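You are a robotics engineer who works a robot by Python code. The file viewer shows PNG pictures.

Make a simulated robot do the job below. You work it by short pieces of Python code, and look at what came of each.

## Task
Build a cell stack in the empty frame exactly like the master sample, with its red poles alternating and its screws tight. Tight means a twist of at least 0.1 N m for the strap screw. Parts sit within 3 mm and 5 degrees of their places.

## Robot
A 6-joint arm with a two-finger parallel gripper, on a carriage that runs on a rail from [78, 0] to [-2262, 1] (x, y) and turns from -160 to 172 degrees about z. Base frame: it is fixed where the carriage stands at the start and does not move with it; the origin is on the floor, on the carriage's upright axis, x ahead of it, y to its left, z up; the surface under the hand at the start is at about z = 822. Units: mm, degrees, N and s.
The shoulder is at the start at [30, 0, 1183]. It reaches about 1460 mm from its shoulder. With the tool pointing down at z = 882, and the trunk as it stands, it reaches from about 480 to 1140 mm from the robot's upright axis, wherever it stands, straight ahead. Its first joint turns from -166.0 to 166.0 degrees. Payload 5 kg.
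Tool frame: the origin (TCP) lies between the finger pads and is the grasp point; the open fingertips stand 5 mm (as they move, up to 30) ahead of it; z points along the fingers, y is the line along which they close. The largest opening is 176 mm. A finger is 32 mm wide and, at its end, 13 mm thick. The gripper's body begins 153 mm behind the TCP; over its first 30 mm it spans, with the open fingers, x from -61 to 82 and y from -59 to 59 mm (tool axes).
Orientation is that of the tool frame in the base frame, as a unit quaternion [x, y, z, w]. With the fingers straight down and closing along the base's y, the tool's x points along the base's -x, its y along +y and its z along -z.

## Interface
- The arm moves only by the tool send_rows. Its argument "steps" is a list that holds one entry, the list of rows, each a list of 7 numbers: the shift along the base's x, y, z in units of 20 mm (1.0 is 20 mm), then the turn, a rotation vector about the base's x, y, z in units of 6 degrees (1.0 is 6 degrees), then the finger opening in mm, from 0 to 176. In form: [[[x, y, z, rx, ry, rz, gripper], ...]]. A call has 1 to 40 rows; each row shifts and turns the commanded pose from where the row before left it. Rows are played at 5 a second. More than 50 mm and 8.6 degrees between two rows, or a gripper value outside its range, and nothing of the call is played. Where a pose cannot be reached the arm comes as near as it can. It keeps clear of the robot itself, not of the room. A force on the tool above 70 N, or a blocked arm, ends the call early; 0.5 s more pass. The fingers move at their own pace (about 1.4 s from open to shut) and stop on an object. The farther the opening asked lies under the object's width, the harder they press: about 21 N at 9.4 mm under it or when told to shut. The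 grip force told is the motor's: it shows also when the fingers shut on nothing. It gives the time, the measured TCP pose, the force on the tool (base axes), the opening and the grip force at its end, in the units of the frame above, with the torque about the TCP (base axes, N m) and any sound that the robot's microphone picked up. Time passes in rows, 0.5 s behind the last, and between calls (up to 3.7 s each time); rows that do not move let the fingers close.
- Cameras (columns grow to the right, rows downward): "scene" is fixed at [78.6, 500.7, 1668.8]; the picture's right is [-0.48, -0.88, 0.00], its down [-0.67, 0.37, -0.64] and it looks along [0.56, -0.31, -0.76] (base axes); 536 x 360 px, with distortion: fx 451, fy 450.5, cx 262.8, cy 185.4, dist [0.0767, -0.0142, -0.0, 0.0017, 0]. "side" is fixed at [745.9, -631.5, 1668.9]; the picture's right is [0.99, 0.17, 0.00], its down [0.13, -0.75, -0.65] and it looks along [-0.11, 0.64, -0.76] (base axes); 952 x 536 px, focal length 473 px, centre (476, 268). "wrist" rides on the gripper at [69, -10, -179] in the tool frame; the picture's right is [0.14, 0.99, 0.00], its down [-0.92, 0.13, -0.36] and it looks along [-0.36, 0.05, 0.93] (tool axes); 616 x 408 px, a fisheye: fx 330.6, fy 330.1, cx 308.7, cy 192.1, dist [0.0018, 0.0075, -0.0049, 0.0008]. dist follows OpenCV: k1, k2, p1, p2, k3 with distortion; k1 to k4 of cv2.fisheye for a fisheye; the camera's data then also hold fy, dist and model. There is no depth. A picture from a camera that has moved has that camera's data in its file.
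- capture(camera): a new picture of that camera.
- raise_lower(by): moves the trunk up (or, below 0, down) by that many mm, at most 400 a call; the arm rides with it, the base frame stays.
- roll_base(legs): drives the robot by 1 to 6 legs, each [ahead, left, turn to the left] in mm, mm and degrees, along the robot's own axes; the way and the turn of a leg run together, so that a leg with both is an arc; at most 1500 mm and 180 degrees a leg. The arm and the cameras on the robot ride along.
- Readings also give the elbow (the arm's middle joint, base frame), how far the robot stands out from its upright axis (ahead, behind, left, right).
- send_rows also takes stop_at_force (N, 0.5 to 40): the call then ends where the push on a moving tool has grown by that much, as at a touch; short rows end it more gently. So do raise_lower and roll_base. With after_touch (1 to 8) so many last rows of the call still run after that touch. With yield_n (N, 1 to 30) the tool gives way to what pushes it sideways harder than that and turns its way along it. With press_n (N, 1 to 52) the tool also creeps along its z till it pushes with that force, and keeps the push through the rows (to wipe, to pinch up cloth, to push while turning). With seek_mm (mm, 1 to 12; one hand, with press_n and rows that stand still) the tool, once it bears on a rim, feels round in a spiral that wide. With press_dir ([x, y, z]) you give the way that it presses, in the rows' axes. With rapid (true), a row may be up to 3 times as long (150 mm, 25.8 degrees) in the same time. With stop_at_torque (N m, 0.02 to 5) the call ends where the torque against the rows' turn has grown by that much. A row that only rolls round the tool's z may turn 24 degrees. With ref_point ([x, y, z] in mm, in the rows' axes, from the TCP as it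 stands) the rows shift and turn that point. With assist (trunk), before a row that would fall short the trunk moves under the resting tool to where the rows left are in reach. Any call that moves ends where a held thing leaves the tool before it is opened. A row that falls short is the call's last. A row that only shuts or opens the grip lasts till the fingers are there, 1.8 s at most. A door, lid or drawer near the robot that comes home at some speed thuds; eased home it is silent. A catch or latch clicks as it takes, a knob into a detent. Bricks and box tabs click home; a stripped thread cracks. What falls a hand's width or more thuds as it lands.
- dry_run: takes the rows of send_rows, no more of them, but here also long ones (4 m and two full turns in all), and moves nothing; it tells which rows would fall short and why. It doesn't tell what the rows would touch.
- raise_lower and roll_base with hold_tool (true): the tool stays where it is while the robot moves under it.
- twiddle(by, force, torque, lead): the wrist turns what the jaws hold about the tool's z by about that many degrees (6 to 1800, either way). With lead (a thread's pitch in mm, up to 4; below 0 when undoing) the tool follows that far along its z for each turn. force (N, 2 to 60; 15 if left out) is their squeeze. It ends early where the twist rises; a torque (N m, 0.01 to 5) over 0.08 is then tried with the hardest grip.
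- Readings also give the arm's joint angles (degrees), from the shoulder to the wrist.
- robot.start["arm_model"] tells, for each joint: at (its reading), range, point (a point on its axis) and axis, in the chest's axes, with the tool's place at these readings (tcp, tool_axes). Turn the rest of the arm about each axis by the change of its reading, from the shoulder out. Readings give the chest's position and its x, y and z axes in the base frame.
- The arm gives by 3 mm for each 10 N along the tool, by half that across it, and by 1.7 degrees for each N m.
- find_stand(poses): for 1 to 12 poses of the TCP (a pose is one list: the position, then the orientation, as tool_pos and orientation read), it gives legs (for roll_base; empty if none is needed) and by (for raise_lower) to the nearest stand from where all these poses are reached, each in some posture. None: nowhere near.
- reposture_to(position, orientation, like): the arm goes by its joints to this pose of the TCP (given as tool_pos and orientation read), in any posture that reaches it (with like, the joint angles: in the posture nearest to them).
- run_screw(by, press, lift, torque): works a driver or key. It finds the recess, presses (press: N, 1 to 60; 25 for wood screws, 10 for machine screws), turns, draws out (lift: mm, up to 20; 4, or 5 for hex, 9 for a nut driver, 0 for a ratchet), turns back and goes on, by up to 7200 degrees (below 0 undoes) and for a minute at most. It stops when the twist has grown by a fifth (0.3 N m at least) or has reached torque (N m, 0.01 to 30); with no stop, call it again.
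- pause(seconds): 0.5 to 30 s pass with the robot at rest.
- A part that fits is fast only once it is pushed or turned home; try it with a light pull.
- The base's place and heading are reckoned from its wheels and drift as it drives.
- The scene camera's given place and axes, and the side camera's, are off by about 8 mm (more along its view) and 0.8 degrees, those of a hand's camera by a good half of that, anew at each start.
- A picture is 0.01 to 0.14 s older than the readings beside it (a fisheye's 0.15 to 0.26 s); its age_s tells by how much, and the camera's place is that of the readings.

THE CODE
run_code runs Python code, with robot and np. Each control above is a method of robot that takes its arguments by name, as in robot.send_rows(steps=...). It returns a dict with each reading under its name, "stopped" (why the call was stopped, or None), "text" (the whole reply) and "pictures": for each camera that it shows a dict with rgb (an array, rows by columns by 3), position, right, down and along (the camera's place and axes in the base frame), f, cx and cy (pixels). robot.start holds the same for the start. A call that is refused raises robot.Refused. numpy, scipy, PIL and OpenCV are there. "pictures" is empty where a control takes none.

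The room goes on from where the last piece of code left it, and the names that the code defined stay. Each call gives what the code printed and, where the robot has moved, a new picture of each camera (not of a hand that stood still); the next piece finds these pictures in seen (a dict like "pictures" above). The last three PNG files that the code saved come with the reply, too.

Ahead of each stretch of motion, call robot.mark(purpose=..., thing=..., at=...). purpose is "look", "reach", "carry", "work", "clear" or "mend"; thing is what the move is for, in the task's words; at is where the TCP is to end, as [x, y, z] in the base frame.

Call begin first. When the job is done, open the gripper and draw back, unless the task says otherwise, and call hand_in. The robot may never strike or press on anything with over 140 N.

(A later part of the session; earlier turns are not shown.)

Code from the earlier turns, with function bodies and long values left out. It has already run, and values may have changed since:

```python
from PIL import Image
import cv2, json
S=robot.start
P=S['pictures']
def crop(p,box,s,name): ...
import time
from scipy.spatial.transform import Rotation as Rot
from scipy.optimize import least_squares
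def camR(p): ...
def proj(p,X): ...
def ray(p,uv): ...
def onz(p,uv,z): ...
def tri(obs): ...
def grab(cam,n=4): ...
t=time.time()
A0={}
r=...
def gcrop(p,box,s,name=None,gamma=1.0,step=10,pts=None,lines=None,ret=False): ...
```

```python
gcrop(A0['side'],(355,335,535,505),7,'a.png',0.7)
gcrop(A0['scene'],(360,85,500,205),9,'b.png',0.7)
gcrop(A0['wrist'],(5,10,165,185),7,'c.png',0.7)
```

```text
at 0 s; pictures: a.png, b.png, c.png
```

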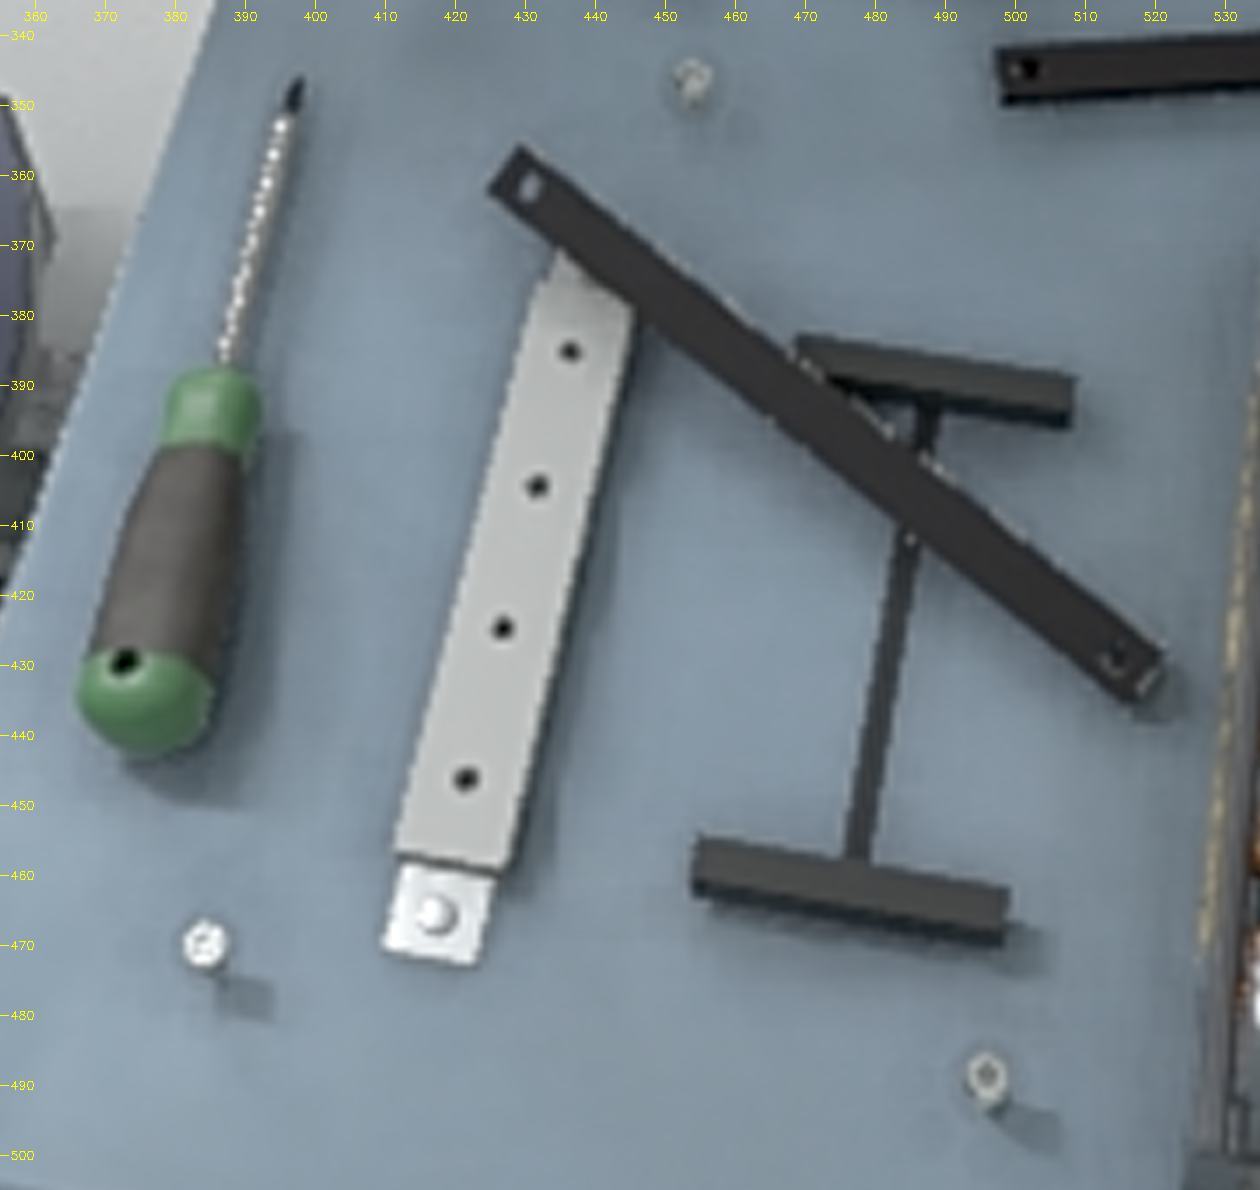

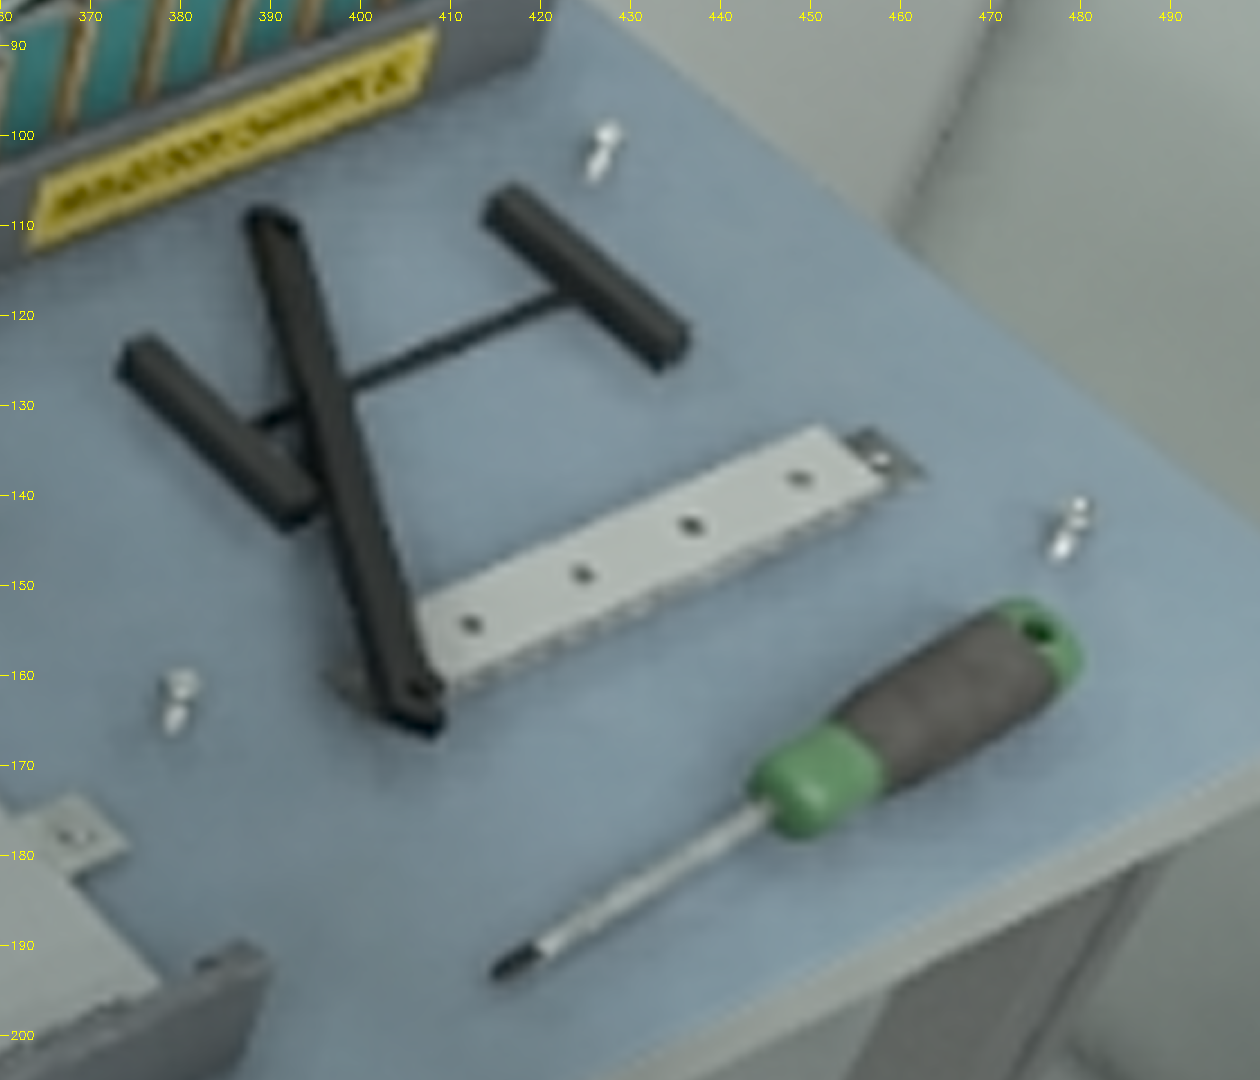

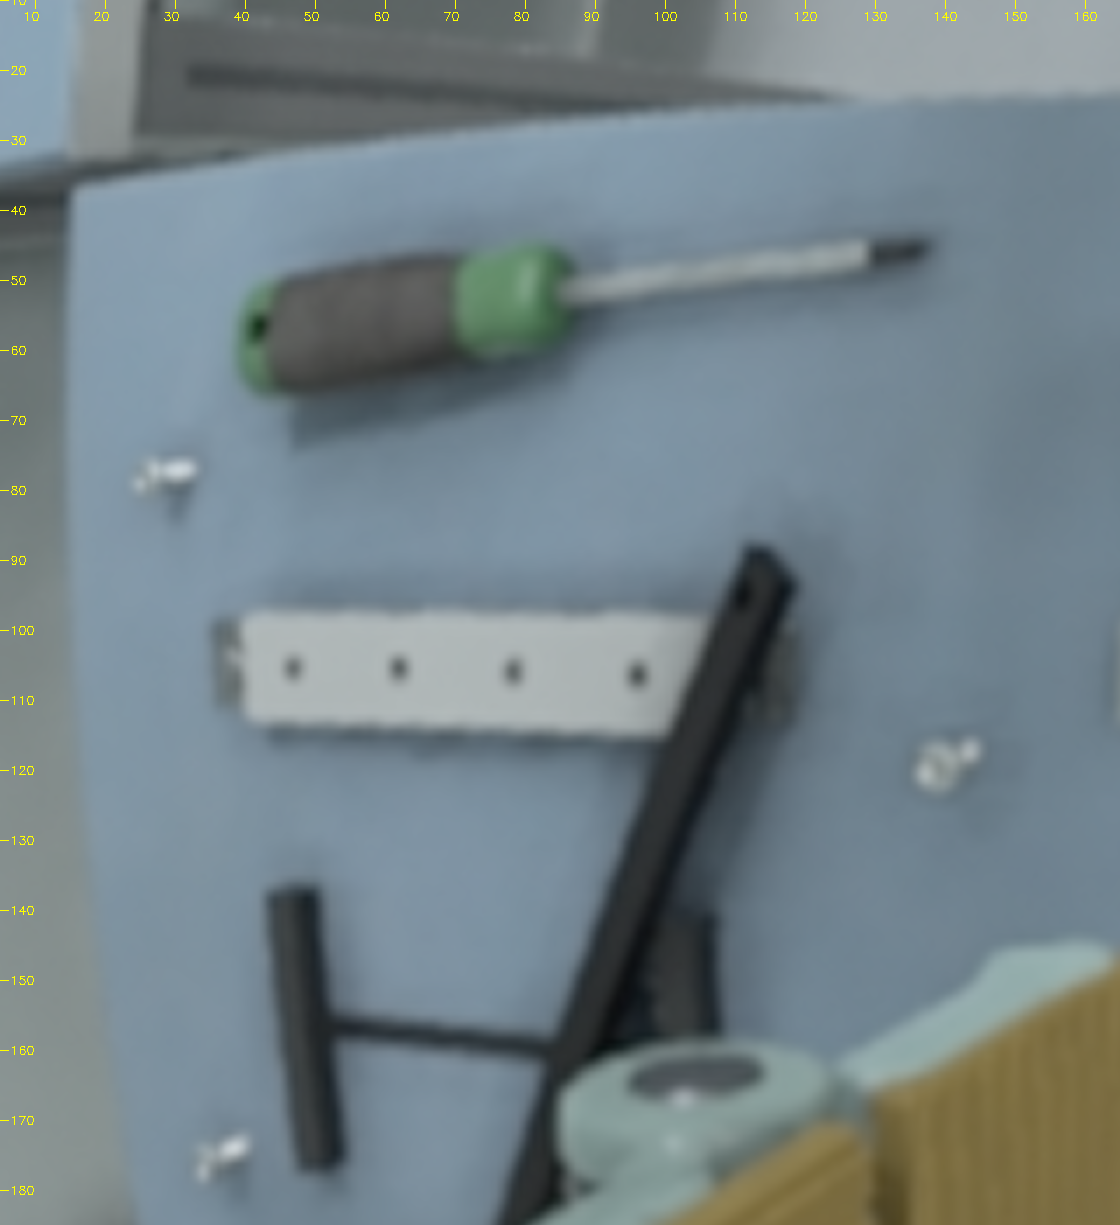

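```python
gcrop(A0['side'],(505,125,645,360),6,'a.png',0.7)
gcrop(A0['scene'],(70,75,320,240),6,'b.png',0.7)
gcrop(A0['wrist'],(150,185,520,360),4.5,'c.png',0.7)
```

```text
at 0 s; pictures: a.png, b.png, c.png
```

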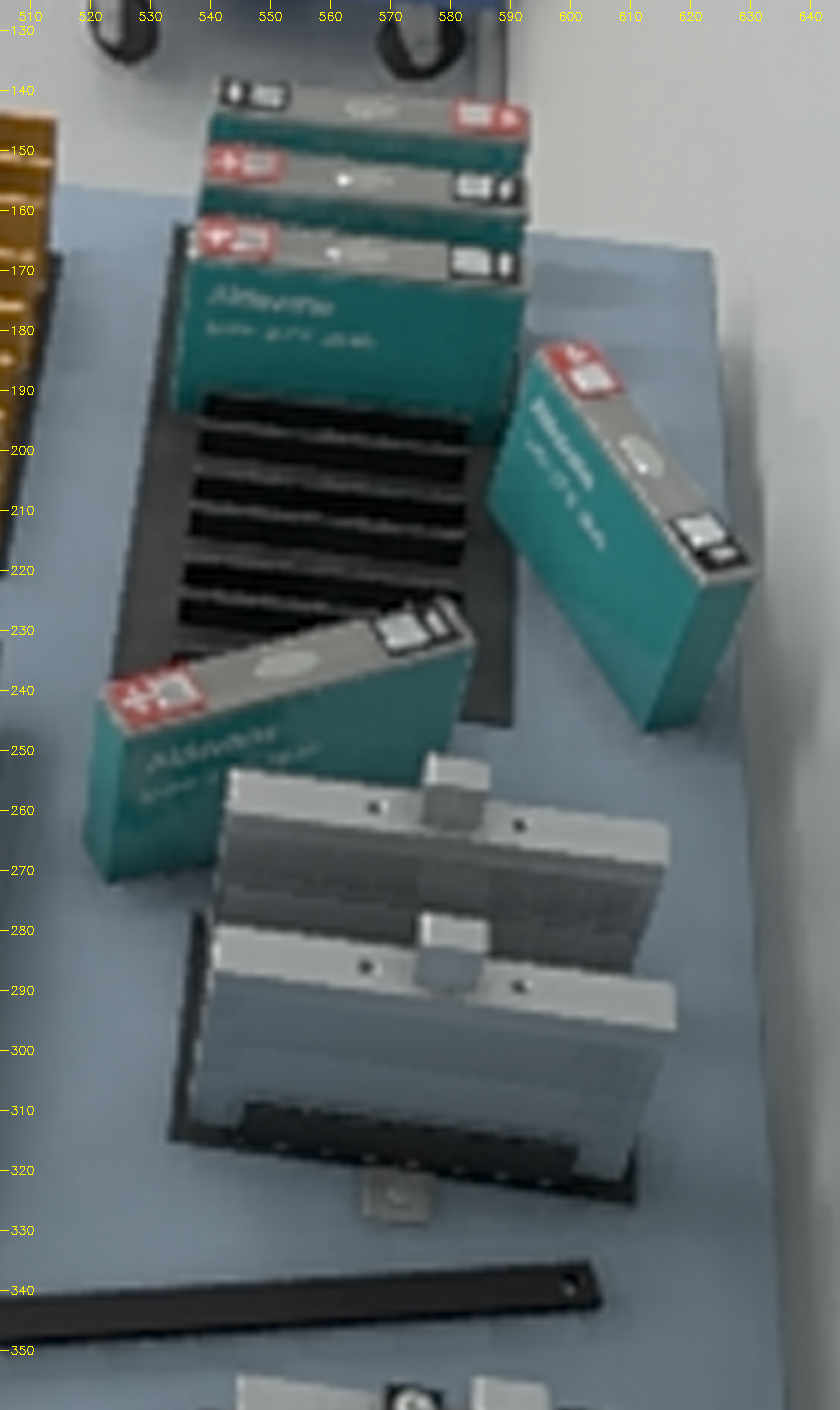

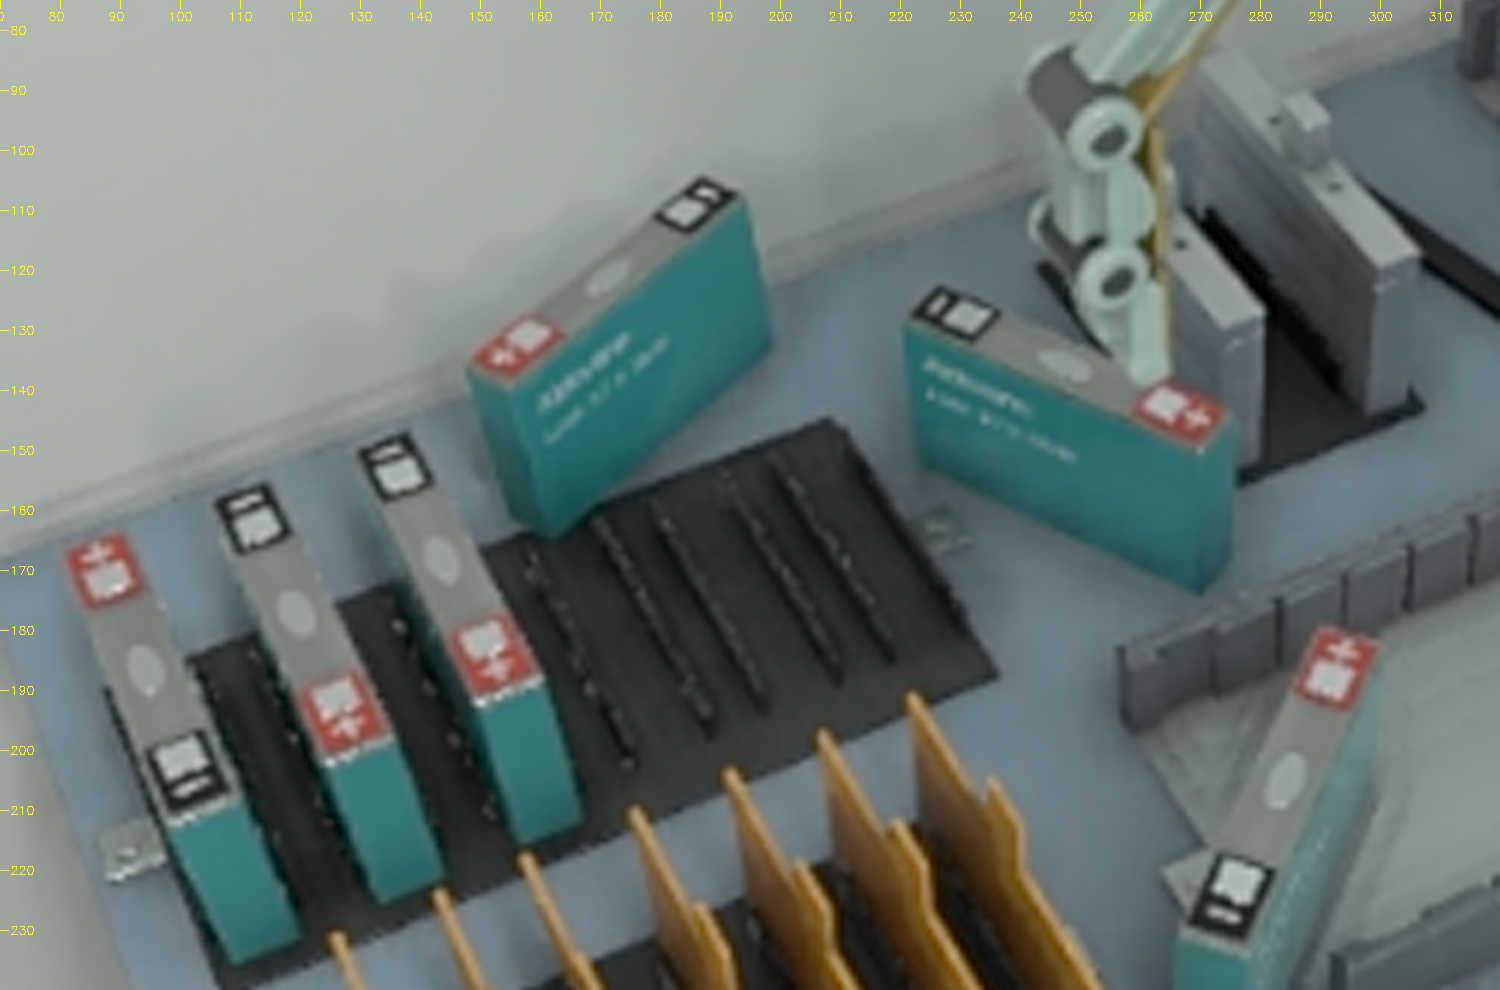

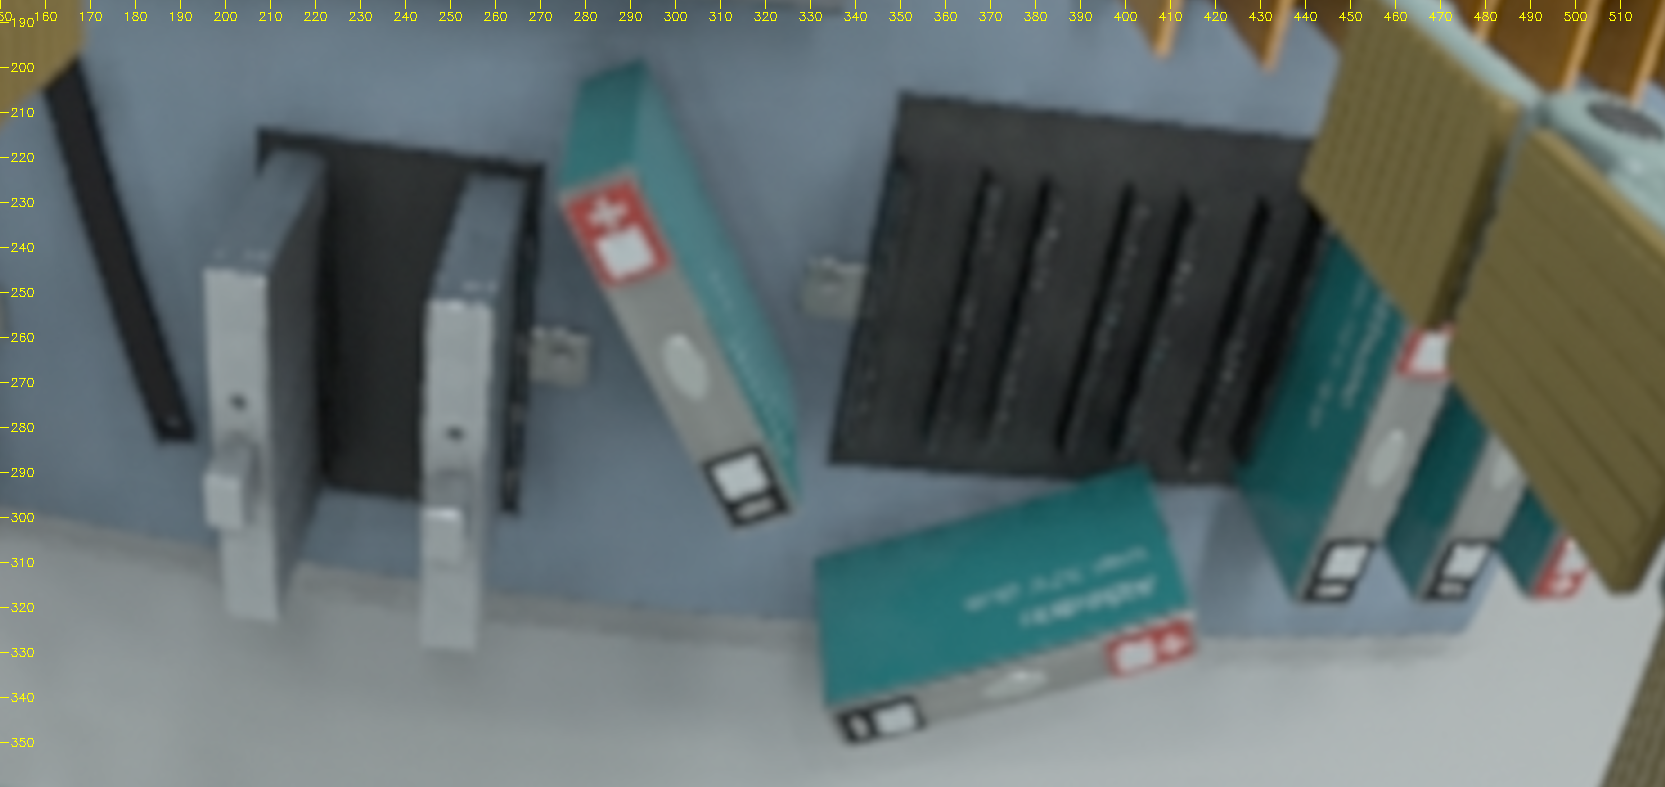

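```python
def mk(o,s): return lambda X,Y:(o[0]+X/s,o[1]+Y/s)
S1=mk((400,200),8);C1=mk((245,135),8);W1=mk((150,30),6);S2=mk((355,335),7);C2=mk((360,85),9);W2=mk((5,10),7);S3=mk((505,125),6);C3=mk((70,75),6);W3=mk((150,185),4.5)
OBS={}  # name -> list of (viewname, uv)
def add(n,s=None,c=None,w=None):
    OBS[n]=[(k,np.array(v)) for k,v in (('side',s),('scene',c),('w0',w)) if v is not None]
add('h1',S2(570,351),C2(471,624),W2(638,675));add('h2',S2(538,486),C2(582,574),W2(514,671));add('h3',S2(503,628),C2(691,526),W2(399,668));add('h4',S2(466,779),C2(799,479),W2(293,667))
add('dhole',S2(125,661),C2(1039,632),W2(259,326));add('dtip',S2(299,78),C2(492,975),W2(932,248))
add('fbolt',S1(389,1017),C1(985,345),W1(131,457))
add('Ao',S1(453,109),C1(314,562),W1(1206,484));add('Ar',S1(527,198),C1(372,427),W1(1003,609));add('Ak',None,C1(250,695),W1(1408,372))
add('Bo',S3(287,663),C3(1065,364),W3(685,366));add('Br',S3(175,688),C3(1163,402),W3(624,251));add('Bk',S3(402,631),C3(970,317),W3(738,476))
add('Co',S3(641,454),C3(607,277),W3(1016,684));add('Cr',S3(594,377),C3(531,333),W3(1133,655));add('Ck',S3(701,528),C3(684,211),W3(896,718))
add('Do',S3(356,253),C3(441,559),W3(1385,458));add('Dk',S3(472,260),C3(400,476),W3(1345,561));add('Dr',S3(251,240),C3(483,641))
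add('Eo',S3(362,180),C3(295,613));add('Ek',S3(473,187),C3(256,526),W3(1469,561));add('Er',S3(260,165),C3(336,699))
add('Fo',S3(372,108),C3(146,667));add('Fr',S3(474,115),C3(108,579));add('Fk',S3(268,96),C3(187,760))
add('P1n',S3(366,967),C3(1334,186),W3(238,401));add('P1f',S3(519,987),C3(1274,120));add('P2n',S3(374,807),C3(1181,244),W3(455,434))
add('rk1',None,C3(999,675),W3(900,92));add('rk2',S3(513,726),C3(829,418),W3(829,463))
add('s2',S2(693,77),C2(181,685),W2(937,768)); add('s3',S2(205,943),C2(1078,510),W2(146,476)); add('s4',S2(987,1076),C2(608,134),W2(206,1163)); add('s1',S1(471,808),C1(808,362),W1(328,523))
VIEWS={'side':A0['side'],'scene':A0['scene'],'w0':A0['wrist']}
TP={'w0':(np.array(S['tool_pos']),Rot.from_quat(S['orientation']).as_matrix())}
def adj(p,d):
    # d: shift (cam axes), rotvec deg (cam axes)
    q=dict(p); R=camR(p); q['position']=p['position']+d[:3]@R
    R2=Rot.from_rotvec(np.radians(d[3:6])).as_matrix()@R
    q['right'],q['down'],q['along']=R2; return q
CAL={'side':np.zeros(6),'scene':np.zeros(6),'wrist':np.zeros(6)}
def kind(v): return 'wrist' if v.startswith('w') else v.rstrip('0123456789')
def BA(extra=None,verbose=True):
    names=list(OBS); X0=np.array([tri([(adj(VIEWS[v],CAL[kind(v)]),uv) for v,uv in OBS[n]])[0] for n in names])
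    def res(x):
        cal={k:x[6*i:6*i+6] for i,k in enumerate(CAL)}
        X=dict(zip(names,x[18:].reshape(-1,3))); r=[]
        for v in VIEWS:
            L=[(X[n],uv) for n in names for vv,uv in OBS[n] if vv==v]
            if L: r.append(((proj(adj(VIEWS[v],cal[kind(v)]),np.array([a for a,b in L]))-np.array([b for a,b in L]))/0.35).ravel())
        for k in cal:
            sg=np.array([4.5,4.5,7,.5,.5,.5])*(0.55 if k=='wrist' else 1); r.append(cal[k]/sg)
        if extra: r.append(np.array(extra(X)))
        return np.concatenate(r)
    s=least_squares(res,np.concatenate([CAL[k] for k in CAL]+[X0.ravel()]),loss='soft_l1',f_scale=2)
    for i,k in enumerate(CAL): CAL[k]=s.x[6*i:6*i+6]
    X=dict(zip(names,s.x[18:].reshape(-1,3)))
    if verbose:
        for k in CAL: print(k,CAL[k].round(2))
        for n in names: print(n,X[n].round(1),[ (v,tuple((proj(adj(VIEWS[v],CAL[kind(v)]),X[n])-uv).round(1).tolist())) for v,uv in OBS[n]])
    return X
def ex(X):
    r=[(X[a][2]-X[b][2])/.3 for a,b in [('h1','h2'),('h2','h3'),('h3','h4'),('Br','Bk'),('Cr','Ck'),('Br','Cr'),('Bo','Co'),('Dr','Dk'),('Er','Ek'),('Fr','Fk'),('Dr','Er'),('Er','Fr'),('Do','Eo'),('Eo','Fo'),('P1n','P1f'),('P1n','P2n'),('rk1','rk2'),('s2','s3'),('s3','s4')]]
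    r.append((X['rk1'][2]-824)/2)
    return r
X=BA(ex)
np.set_printoptions(suppress=True,linewidth=160)
```

```text
side [ 0.62 -3.88  3.68 -0.55 -0.01 -0.06]
scene [ 4.42 -2.62 -3.95  0.52  0.37  0.36]
wrist [ 0.01  0.4  -0.14  0.04  0.39 -0.25]
h1 [ 597.  -214.8  833.9] [('side', (0.1, -0.0)), ('scene', (-0.0, -0.0)), ('w0', (-0.0, -0.1))]
h2 [ 597.2 -254.8  833.9] [('side', (-0.0, -0.0)), ('scene', (-0.0, 0.0)), ('w0', (-0.1, 0.0))]
h3 [ 597.3 -294.6  833.9] [('side', (-0.0, 0.0)), ('scene', (0.0, -0.0)), ('w0', (0.0, 0.0))]
h4 [ 597.4 -334.4  833.9] [('side', (-0.0, 0.0)), ('scene', (-0.0, -0.1)), ('w0', (0.1, -0.0))]
dhole [ 509.  -327.3  854.6] [('side', (-0.1, 0.0)), ('scene', (-0.2, 0.0)), ('w0', (-0.1, 0.0))]
dtip [ 497.6 -139.6  828.3] [('side', (0.1, -0.1)), ('scene', (-0.1, 0.3)), ('w0', (-0.2, -0.0))]
fbolt [590.9 -74.6 825.9] [('side', (0.1, 0.1)), ('scene', (-0.2, -0.2)), ('w0', (-0.0, -0.2))]
Ao [559.4 184.8 914.4] [('side', (0.1, -0.0)), ('scene', (0.1, 0.0)), ('w0', (0.0, -0.0))]
Ar [589.7 148.3 917.2] [('side', (0.7, 0.1)), ('scene', (0.4, -0.1)), ('w0', (0.2, -0.2))]
Ak [530.2 221.2 915.3] [('scene', (-0.2, -0.1)), ('w0', (-0.1, -0.1))]
Bo [787.3 154.6 910.1] [('side', (-0.1, -0.1)), ('scene', (0.2, -0.2)), ('w0', (0.1, 0.1))]
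Br [746.5 131.  912.2] [('side', (-0.3, 0.2)), ('scene', (0.5, 0.1)), ('w0', (0.2, 0.4))]
Bk [828.7 177.4 912.1] [('side', (-0.4, -0.2)), ('scene', (-0.1, -0.2)), ('w0', (-0.1, 0.1))]
Co [921.9 298.5 910.2] [('side', (0.2, 0.1)), ('scene', (0.0, 0.1)), ('w0', (0.1, -0.1))]
Cr [902.3 339.6 912.3] [('side', (-0.1, 0.7)), ('scene', (-0.5, 0.4)), ('w0', (-0.2, 0.0))]
Ck [943.2 255.3 912.3] [('side', (-0.1, -0.0)), ('scene', (0.1, -0.0)), ('w0', (0.0, 0.2))]
Do [801.8 409.8 912.8] [('side', (0.4, 0.0)), ('scene', (0.3, 0.1)), ('w0', (0.2, -0.0))]
Dk [849.9 410.5 914.3] [('side', (-0.2, 0.2)), ('scene', (-0.3, -0.1)), ('w0', (-0.1, 0.0))]
Dr [755.1 410.1 914.3] [('side', (0.1, -0.2)), ('scene', (0.1, 0.0))]
Eo [801.4 465.6 912.8] [('side', (0.3, -0.3)), ('scene', (0.2, 0.2))]
Ek [849.6 466.5 914.3] [('side', (-0.0, -0.3)), ('scene', (-0.3, 0.2)), ('w0', (-0.6, -0.1))]
Er [754.6 465.4 914.3] [('side', (-0.1, 0.0)), ('scene', (-0.1, -0.1))]
Fo [802.5 520.4 912.8] [('side', (-0.1, 0.1)), ('scene', (-0.1, -0.1))]
Fr [849.1 521.1 914.2] [('side', (0.1, 0.0)), ('scene', (0.0, 0.1))]
Fk [753.4 519.3 914.2] [('side', (-0.5, 0.2)), ('scene', (-0.2, -0.4))]
P1n [823.6   7.3 914.1] [('side', (0.1, -0.0)), ('scene', (0.2, 0.2)), ('w0', (0.0, 0.1))]
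P1f [875.    7.4 914.1] [('side', (-0.0, -0.1)), ('scene', (0.0, -0.2))]
P2n [823.2  82.1 914.2] [('side', (0.2, -0.0)), ('scene', (0.0, 0.1)), ('w0', (-0.0, -0.1))]
rk1 [719.6 222.  823. ] [('scene', (0.2, 0.1)), ('w0', (0.1, 0.1))]
rk2 [886.8 223.7 823. ] [('side', (0.1, -0.3)), ('scene', (-0.1, 0.2)), ('w0', (-0.3, -0.1))]
s2 [ 613.6 -126.   839.9] [('side', (0.1, -0.4)), ('scene', (0.1, -0.3)), ('w0', (-0.1, -0.1))]
s3 [ 546.  -386.2  840.1] [('side', (-0.0, 0.2)), ('scene', (0.1, 0.2)), ('w0', (0.4, 0.1))]
s4 [ 736.8 -383.8  840. ] [('side', (-0.1, -0.0)), ('scene', (0.0, 0.0)), ('w0', (-0.0, 0.1))]
s1 [601.4 -14.2 841.6] [('side', (-0.1, 0.1)), ('scene', (-0.1, -0.3)), ('w0', (0.1, -0.1))]
at 0 s; pictures: none, as the robot has not moved
```

```python
def V(v): return adj(VIEWS[v],CAL[kind(v)])
def ortho(p,xr,yr,z,s,name=None,gamma=0.7,step=10,lines=None,pts=None):
    # picture: right=+y, down=+x
    W,H=int((yr[1]-yr[0])*s),int((xr[1]-xr[0])*s)
    Y,Xx=np.meshgrid(yr[0]+np.arange(W)/s,xr[0]+np.arange(H)/s)
    uv=proj(p,np.stack([Xx,Y,np.full_like(Y,z)],-1)).astype(np.float32)
    src=p.get('fl',p['rgb']).astype(np.float32)
    im=cv2.remap(src,uv[...,0],uv[...,1],cv2.INTER_CUBIC)
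    im=(np.clip(im/255,0,1)**gamma*255).astype(np.uint8)
    for u in range(int(np.ceil(yr[0]/step)*step),int(yr[1]),step):
        Q=int(round((u-yr[0])*s)); cv2.line(im,(Q,0),(Q,8),(255,255,0),1); cv2.putText(im,str(u),(Q-12,20),0,0.38,(255,255,0),1)
    for v in range(int(np.ceil(xr[0]/step)*step),int(xr[1]),step):
        Q=int(round((v-xr[0])*s)); cv2.line(im,(0,Q),(8,Q),(255,255,0),1); cv2.putText(im,str(v),(10,Q+4),0,0.38,(255,255,0),1)
    if lines is not None:
        for L in lines:
            L=np.asarray(L,float); q=np.stack([(L[:,1]-yr[0])*s,(L[:,0]-xr[0])*s],-1)
            cv2.polylines(im,[(q*16).astype(np.int32)],False,(0,255,0),1,cv2.LINE_AA,4)
    if pts is not None:
        for q in pts: cv2.drawMarker(im,(int(round((q[1]-yr[0])*s)),int(round((q[0]-xr[0])*s))),(255,0,255),cv2.MARKER_CROSS,10,1)
    if name: Image.fromarray(im).save(name)
    return im
for nm,o in dict(c1=[('side',S1(75,847)),('scene',C1(1160,455)),('w0',W1(122,122))],c2=[('side',S1(720,930)),('scene',C1(808,80))],c3=[('side',S1(842,255)),('scene',C1(90,383)),('w0',W1(1125,945))],c4=[('side',S1(288,190)),('scene',C1(390,797)),('w0',W1(1240,224))],f1=[('side',S1(678,1020)),('scene',C1(812,207)),('w0',W1(163,738))]).items():
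    print(nm,tri([(V(v),uv) for v,uv in o]))
ortho(V('w0'),(490,700),(-90,220),862,5,'a.png');
ortho(V('side'),(760,950),(-420,-120),914,5,'b.png');
ortho(V('scene'),(480,700),(240,560),913,5,'c.png');
```

```text
c1 (array([506.53468363, -64.05390023, 869.22399413]), [array([ 0.1, -0.1]), array([0.3, 0.2]), array([-0. ,  0.3])])
c2 (array([677.31056823, -62.67509416, 870.11386741]), [array([-0.,  0.]), array([-0., -0.])])
c3 (array([675.85611106, 190.3823707 , 868.27930365]), [array([-0.1, -0. ]), array([0.1, 0.2]), array([-0.1,  0.4])])
c4 (array([506.87472713, 188.52498992, 871.90312481]), [array([ 0.5, -0.7]), array([0.8, 0.9]), array([-0.7,  0.9])])
f1 (array([665.70137948, -62.81707875, 824.87573067]), [array([-0.6,  0.4]), array([-0.3, -0.5]), array([ 0.4, -0.1])])
at 0 s; pictures: a.png, b.png, c.png
```

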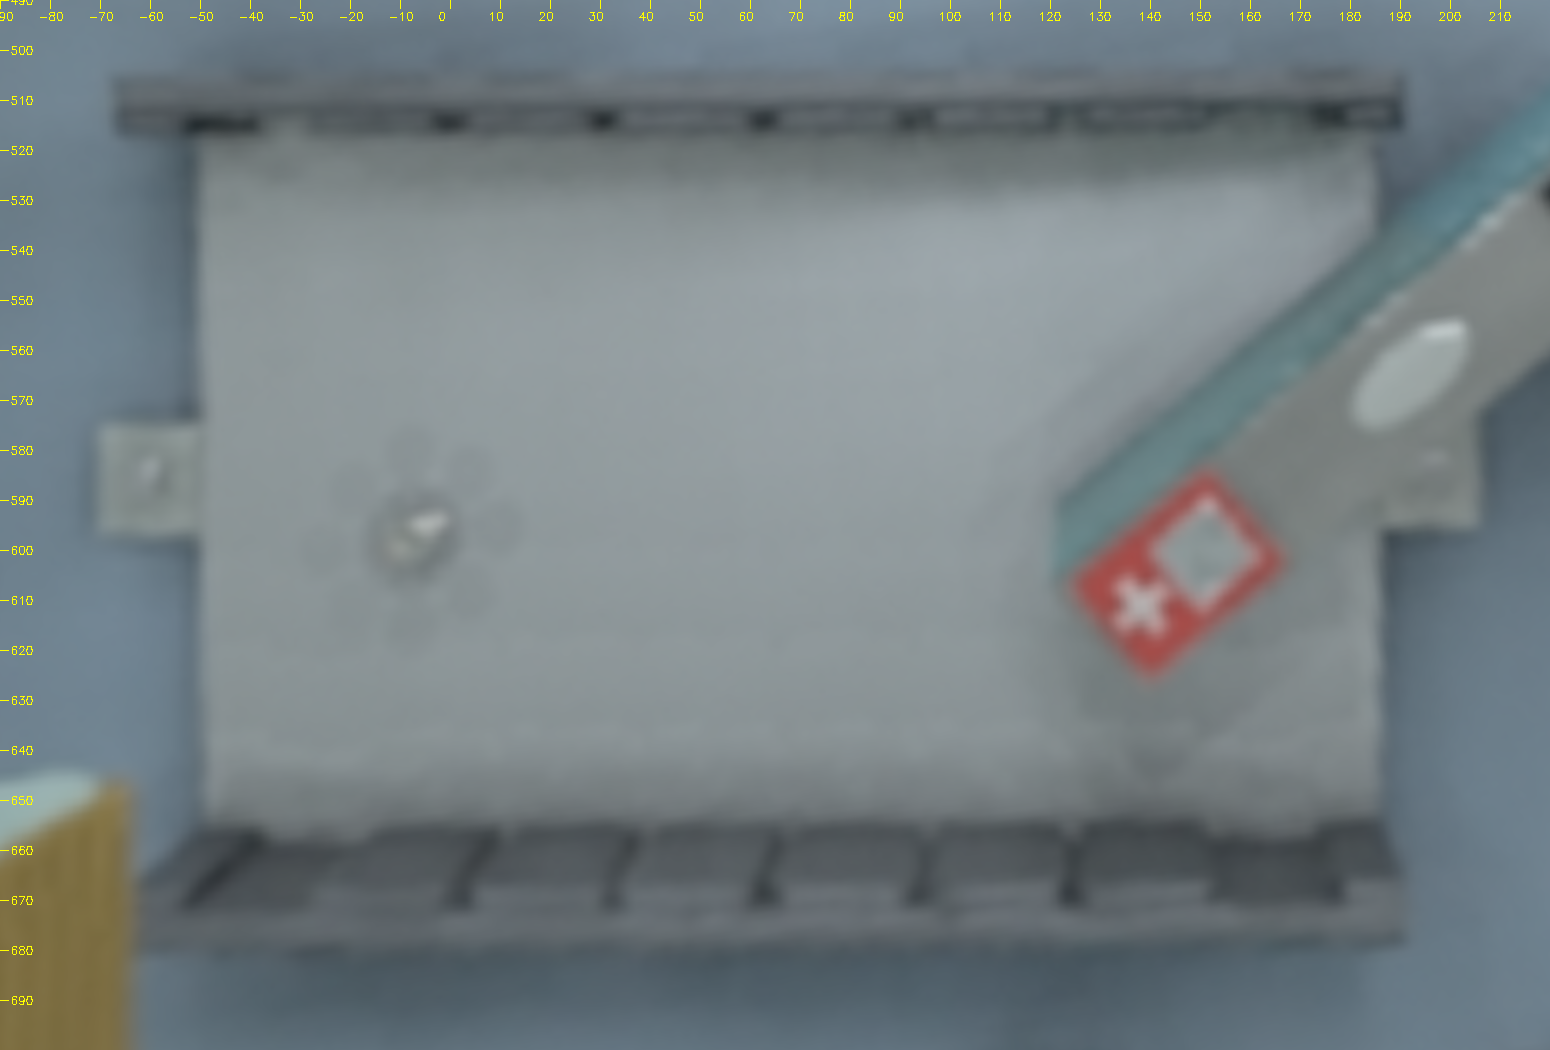

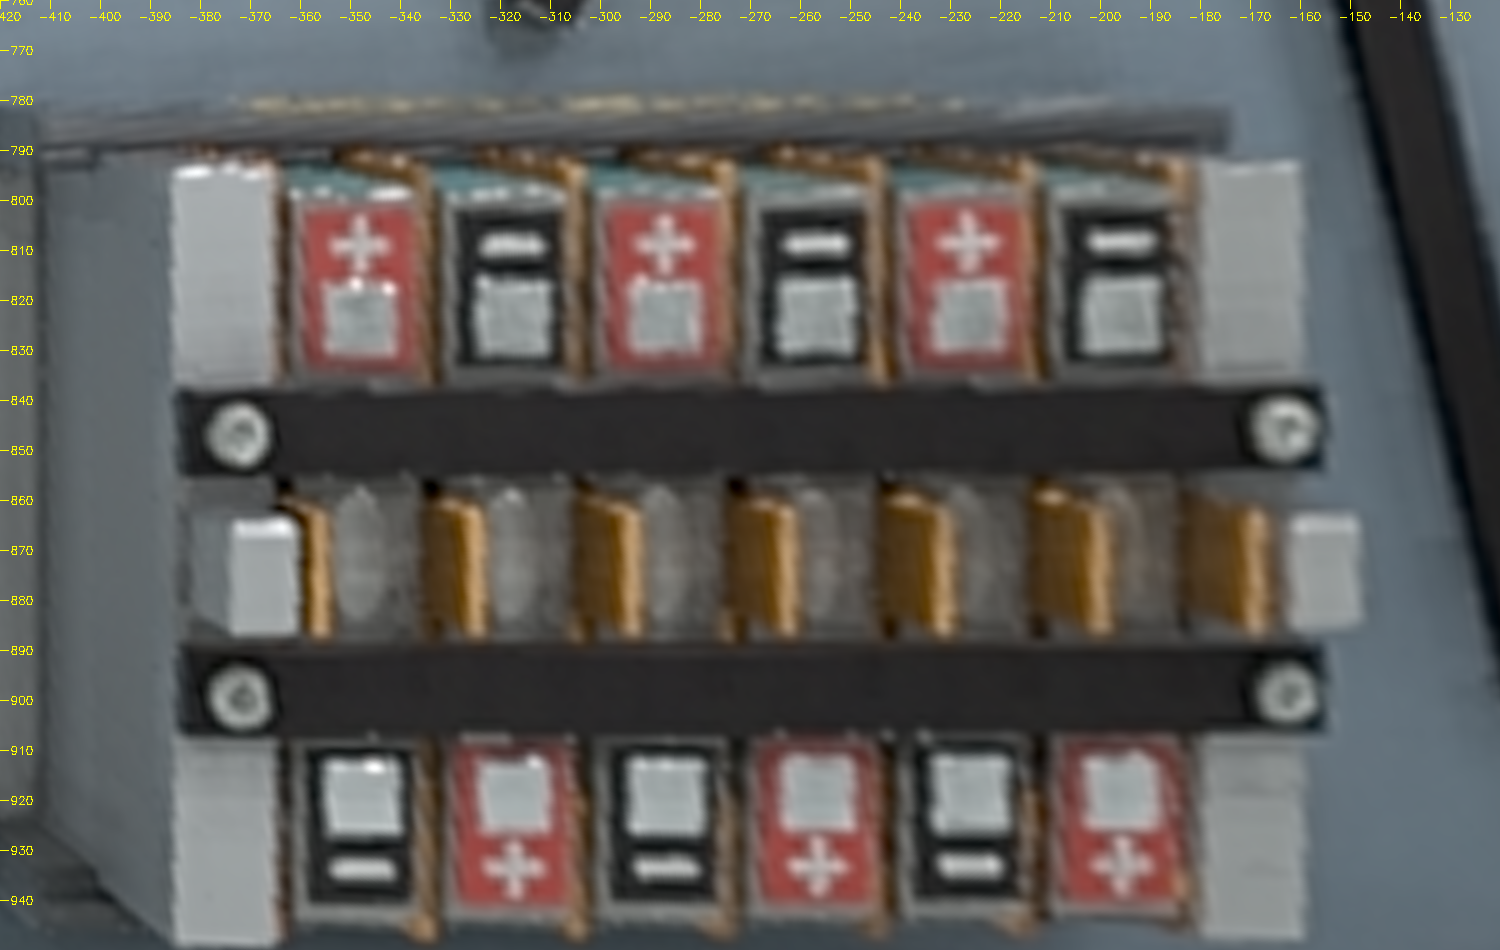

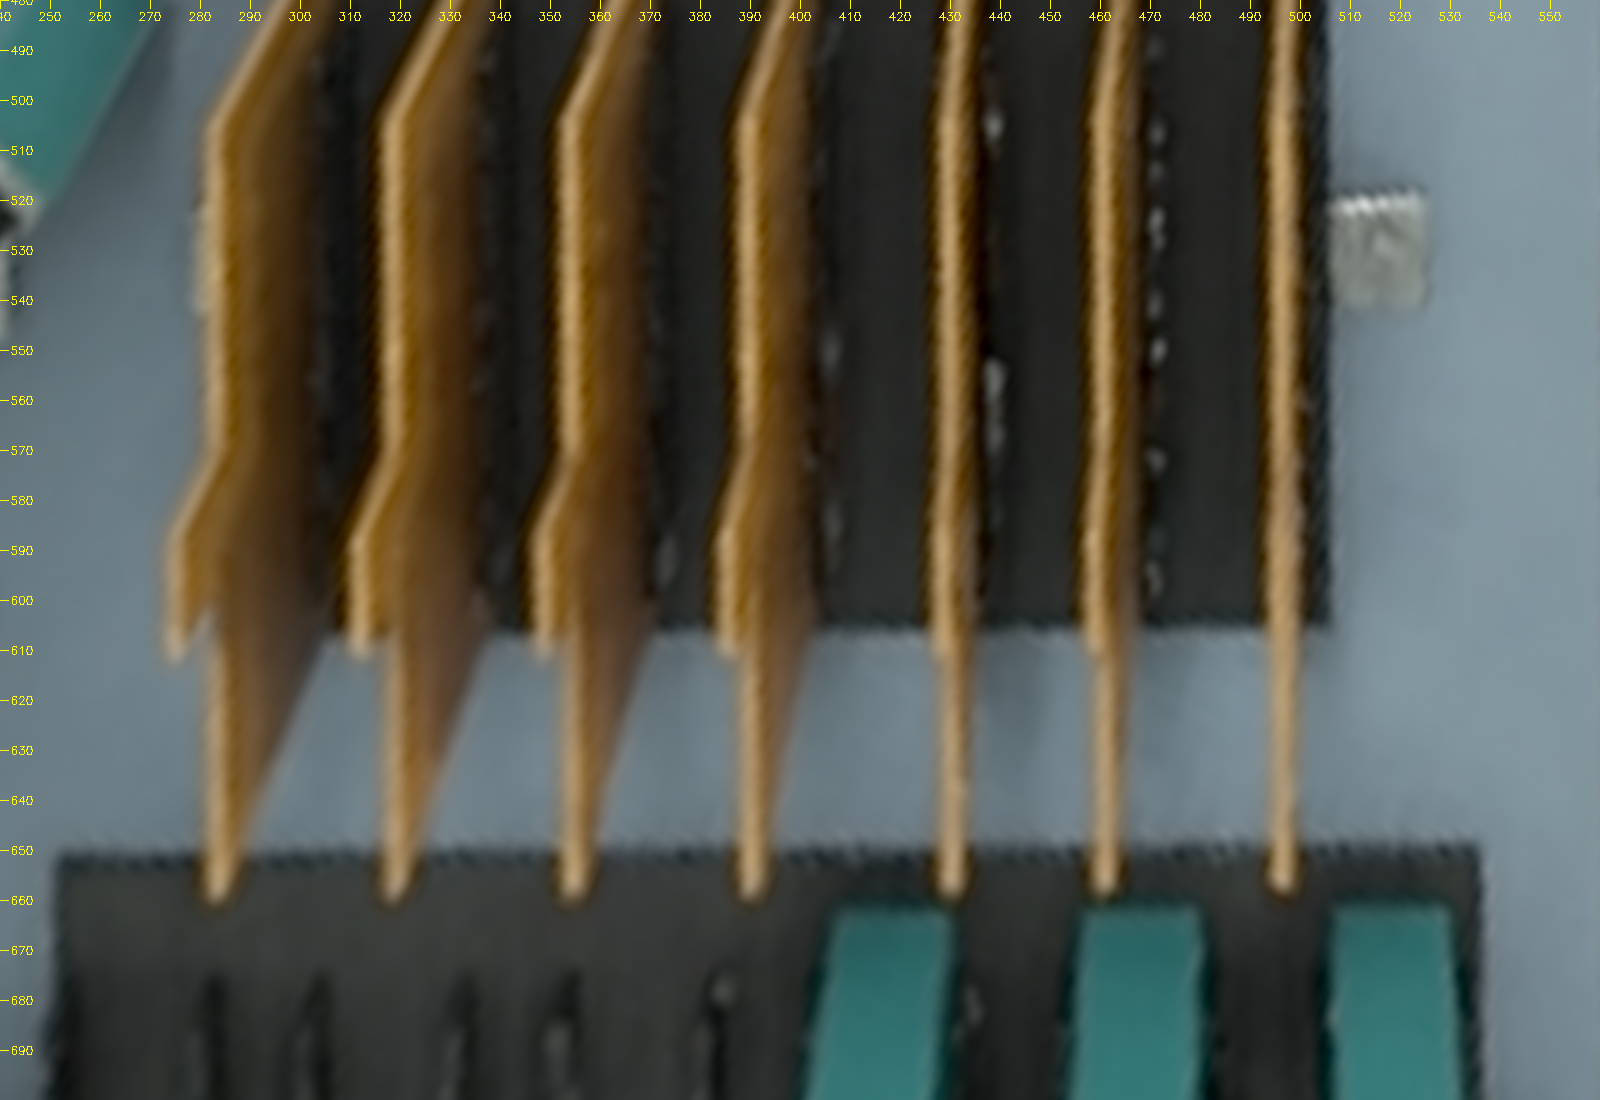

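```python
sd,sc,w0=V('side'),V('scene'),V('w0')
print('table corners',onz(sd,(331,500),822),onz(sd,(623.5,167),822),onz(sc,(67,170),822),onz(sc,(519,158),822),onz(w0,(16,37),822),onz(w0,(558,93),822))
print('other table',onz(sd,(323,504),822),onz(sd,(0,443),822), tri([(sd,(323,504)),(sc,(526,161))]))
print('wall floor',onz(sd,(583,128),0),onz(sd,(590,128),0),onz(sc,(0,360),0),onz(sc,(110,316),0),onz(w0,(530,212),0),onz(w0,(600,216),0))
T=np.array(S['tool_pos']);R0=Rot.from_quat(S['orientation']).as_matrix()
def tl(pts,T=T,R=R0): return np.asarray(pts,float)@R.T+T
L=[tl([[-16,s*88,5],[16,s*88,5],[16,s*101,5],[-16,s*101,5],[-16,s*88,5]]) for s in (1,-1)]
L+=[tl([[-61,-59,-153],[82,-59,-153],[82,59,-153],[-61,59,-153],[-61,-59,-153]])]
gcrop(sd,(380,0,540,200),6,'a.png',0.7,lines=L)
gcrop(sc,(225,0,385,150),7,'b.png',0.7,lines=L)
gcrop(w0,(100,120,540,300),3.6,'c.png',0.7,lines=L[:2],step=20)
```

```text
table corners [ 468.54130948 -442.66446347  822.        ] [977.94564522 564.40898134 822.        ] [972.70376934 567.87089458 822.        ] [ 468.06698561 -446.02292669  822.        ] [ 464.22996438 -442.75026367  822.        ] [460.48871534 564.91505792 822.        ]
other table [ 457.75304401 -450.77320155  822.        ] [-153.34156127 -453.07514636  822.        ] (array([ 455.09941464, -451.78554229,  821.11013926]), [array([-1.6,  0.5]), array([-1.2, -0.3])])
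wall floor [ 964.06630032 2088.69033948    0.        ] [1007.73121361 2096.18067582    0.        ] [1030.44760698 1049.43508657    0.        ] [1001.1750664   666.79771179    0.        ] [ 982.21907845 1335.57163196    0.        ] [ 944.74756616 1953.65891209    0.        ]
at 0 s; pictures: a.png, b.png, c.png
```

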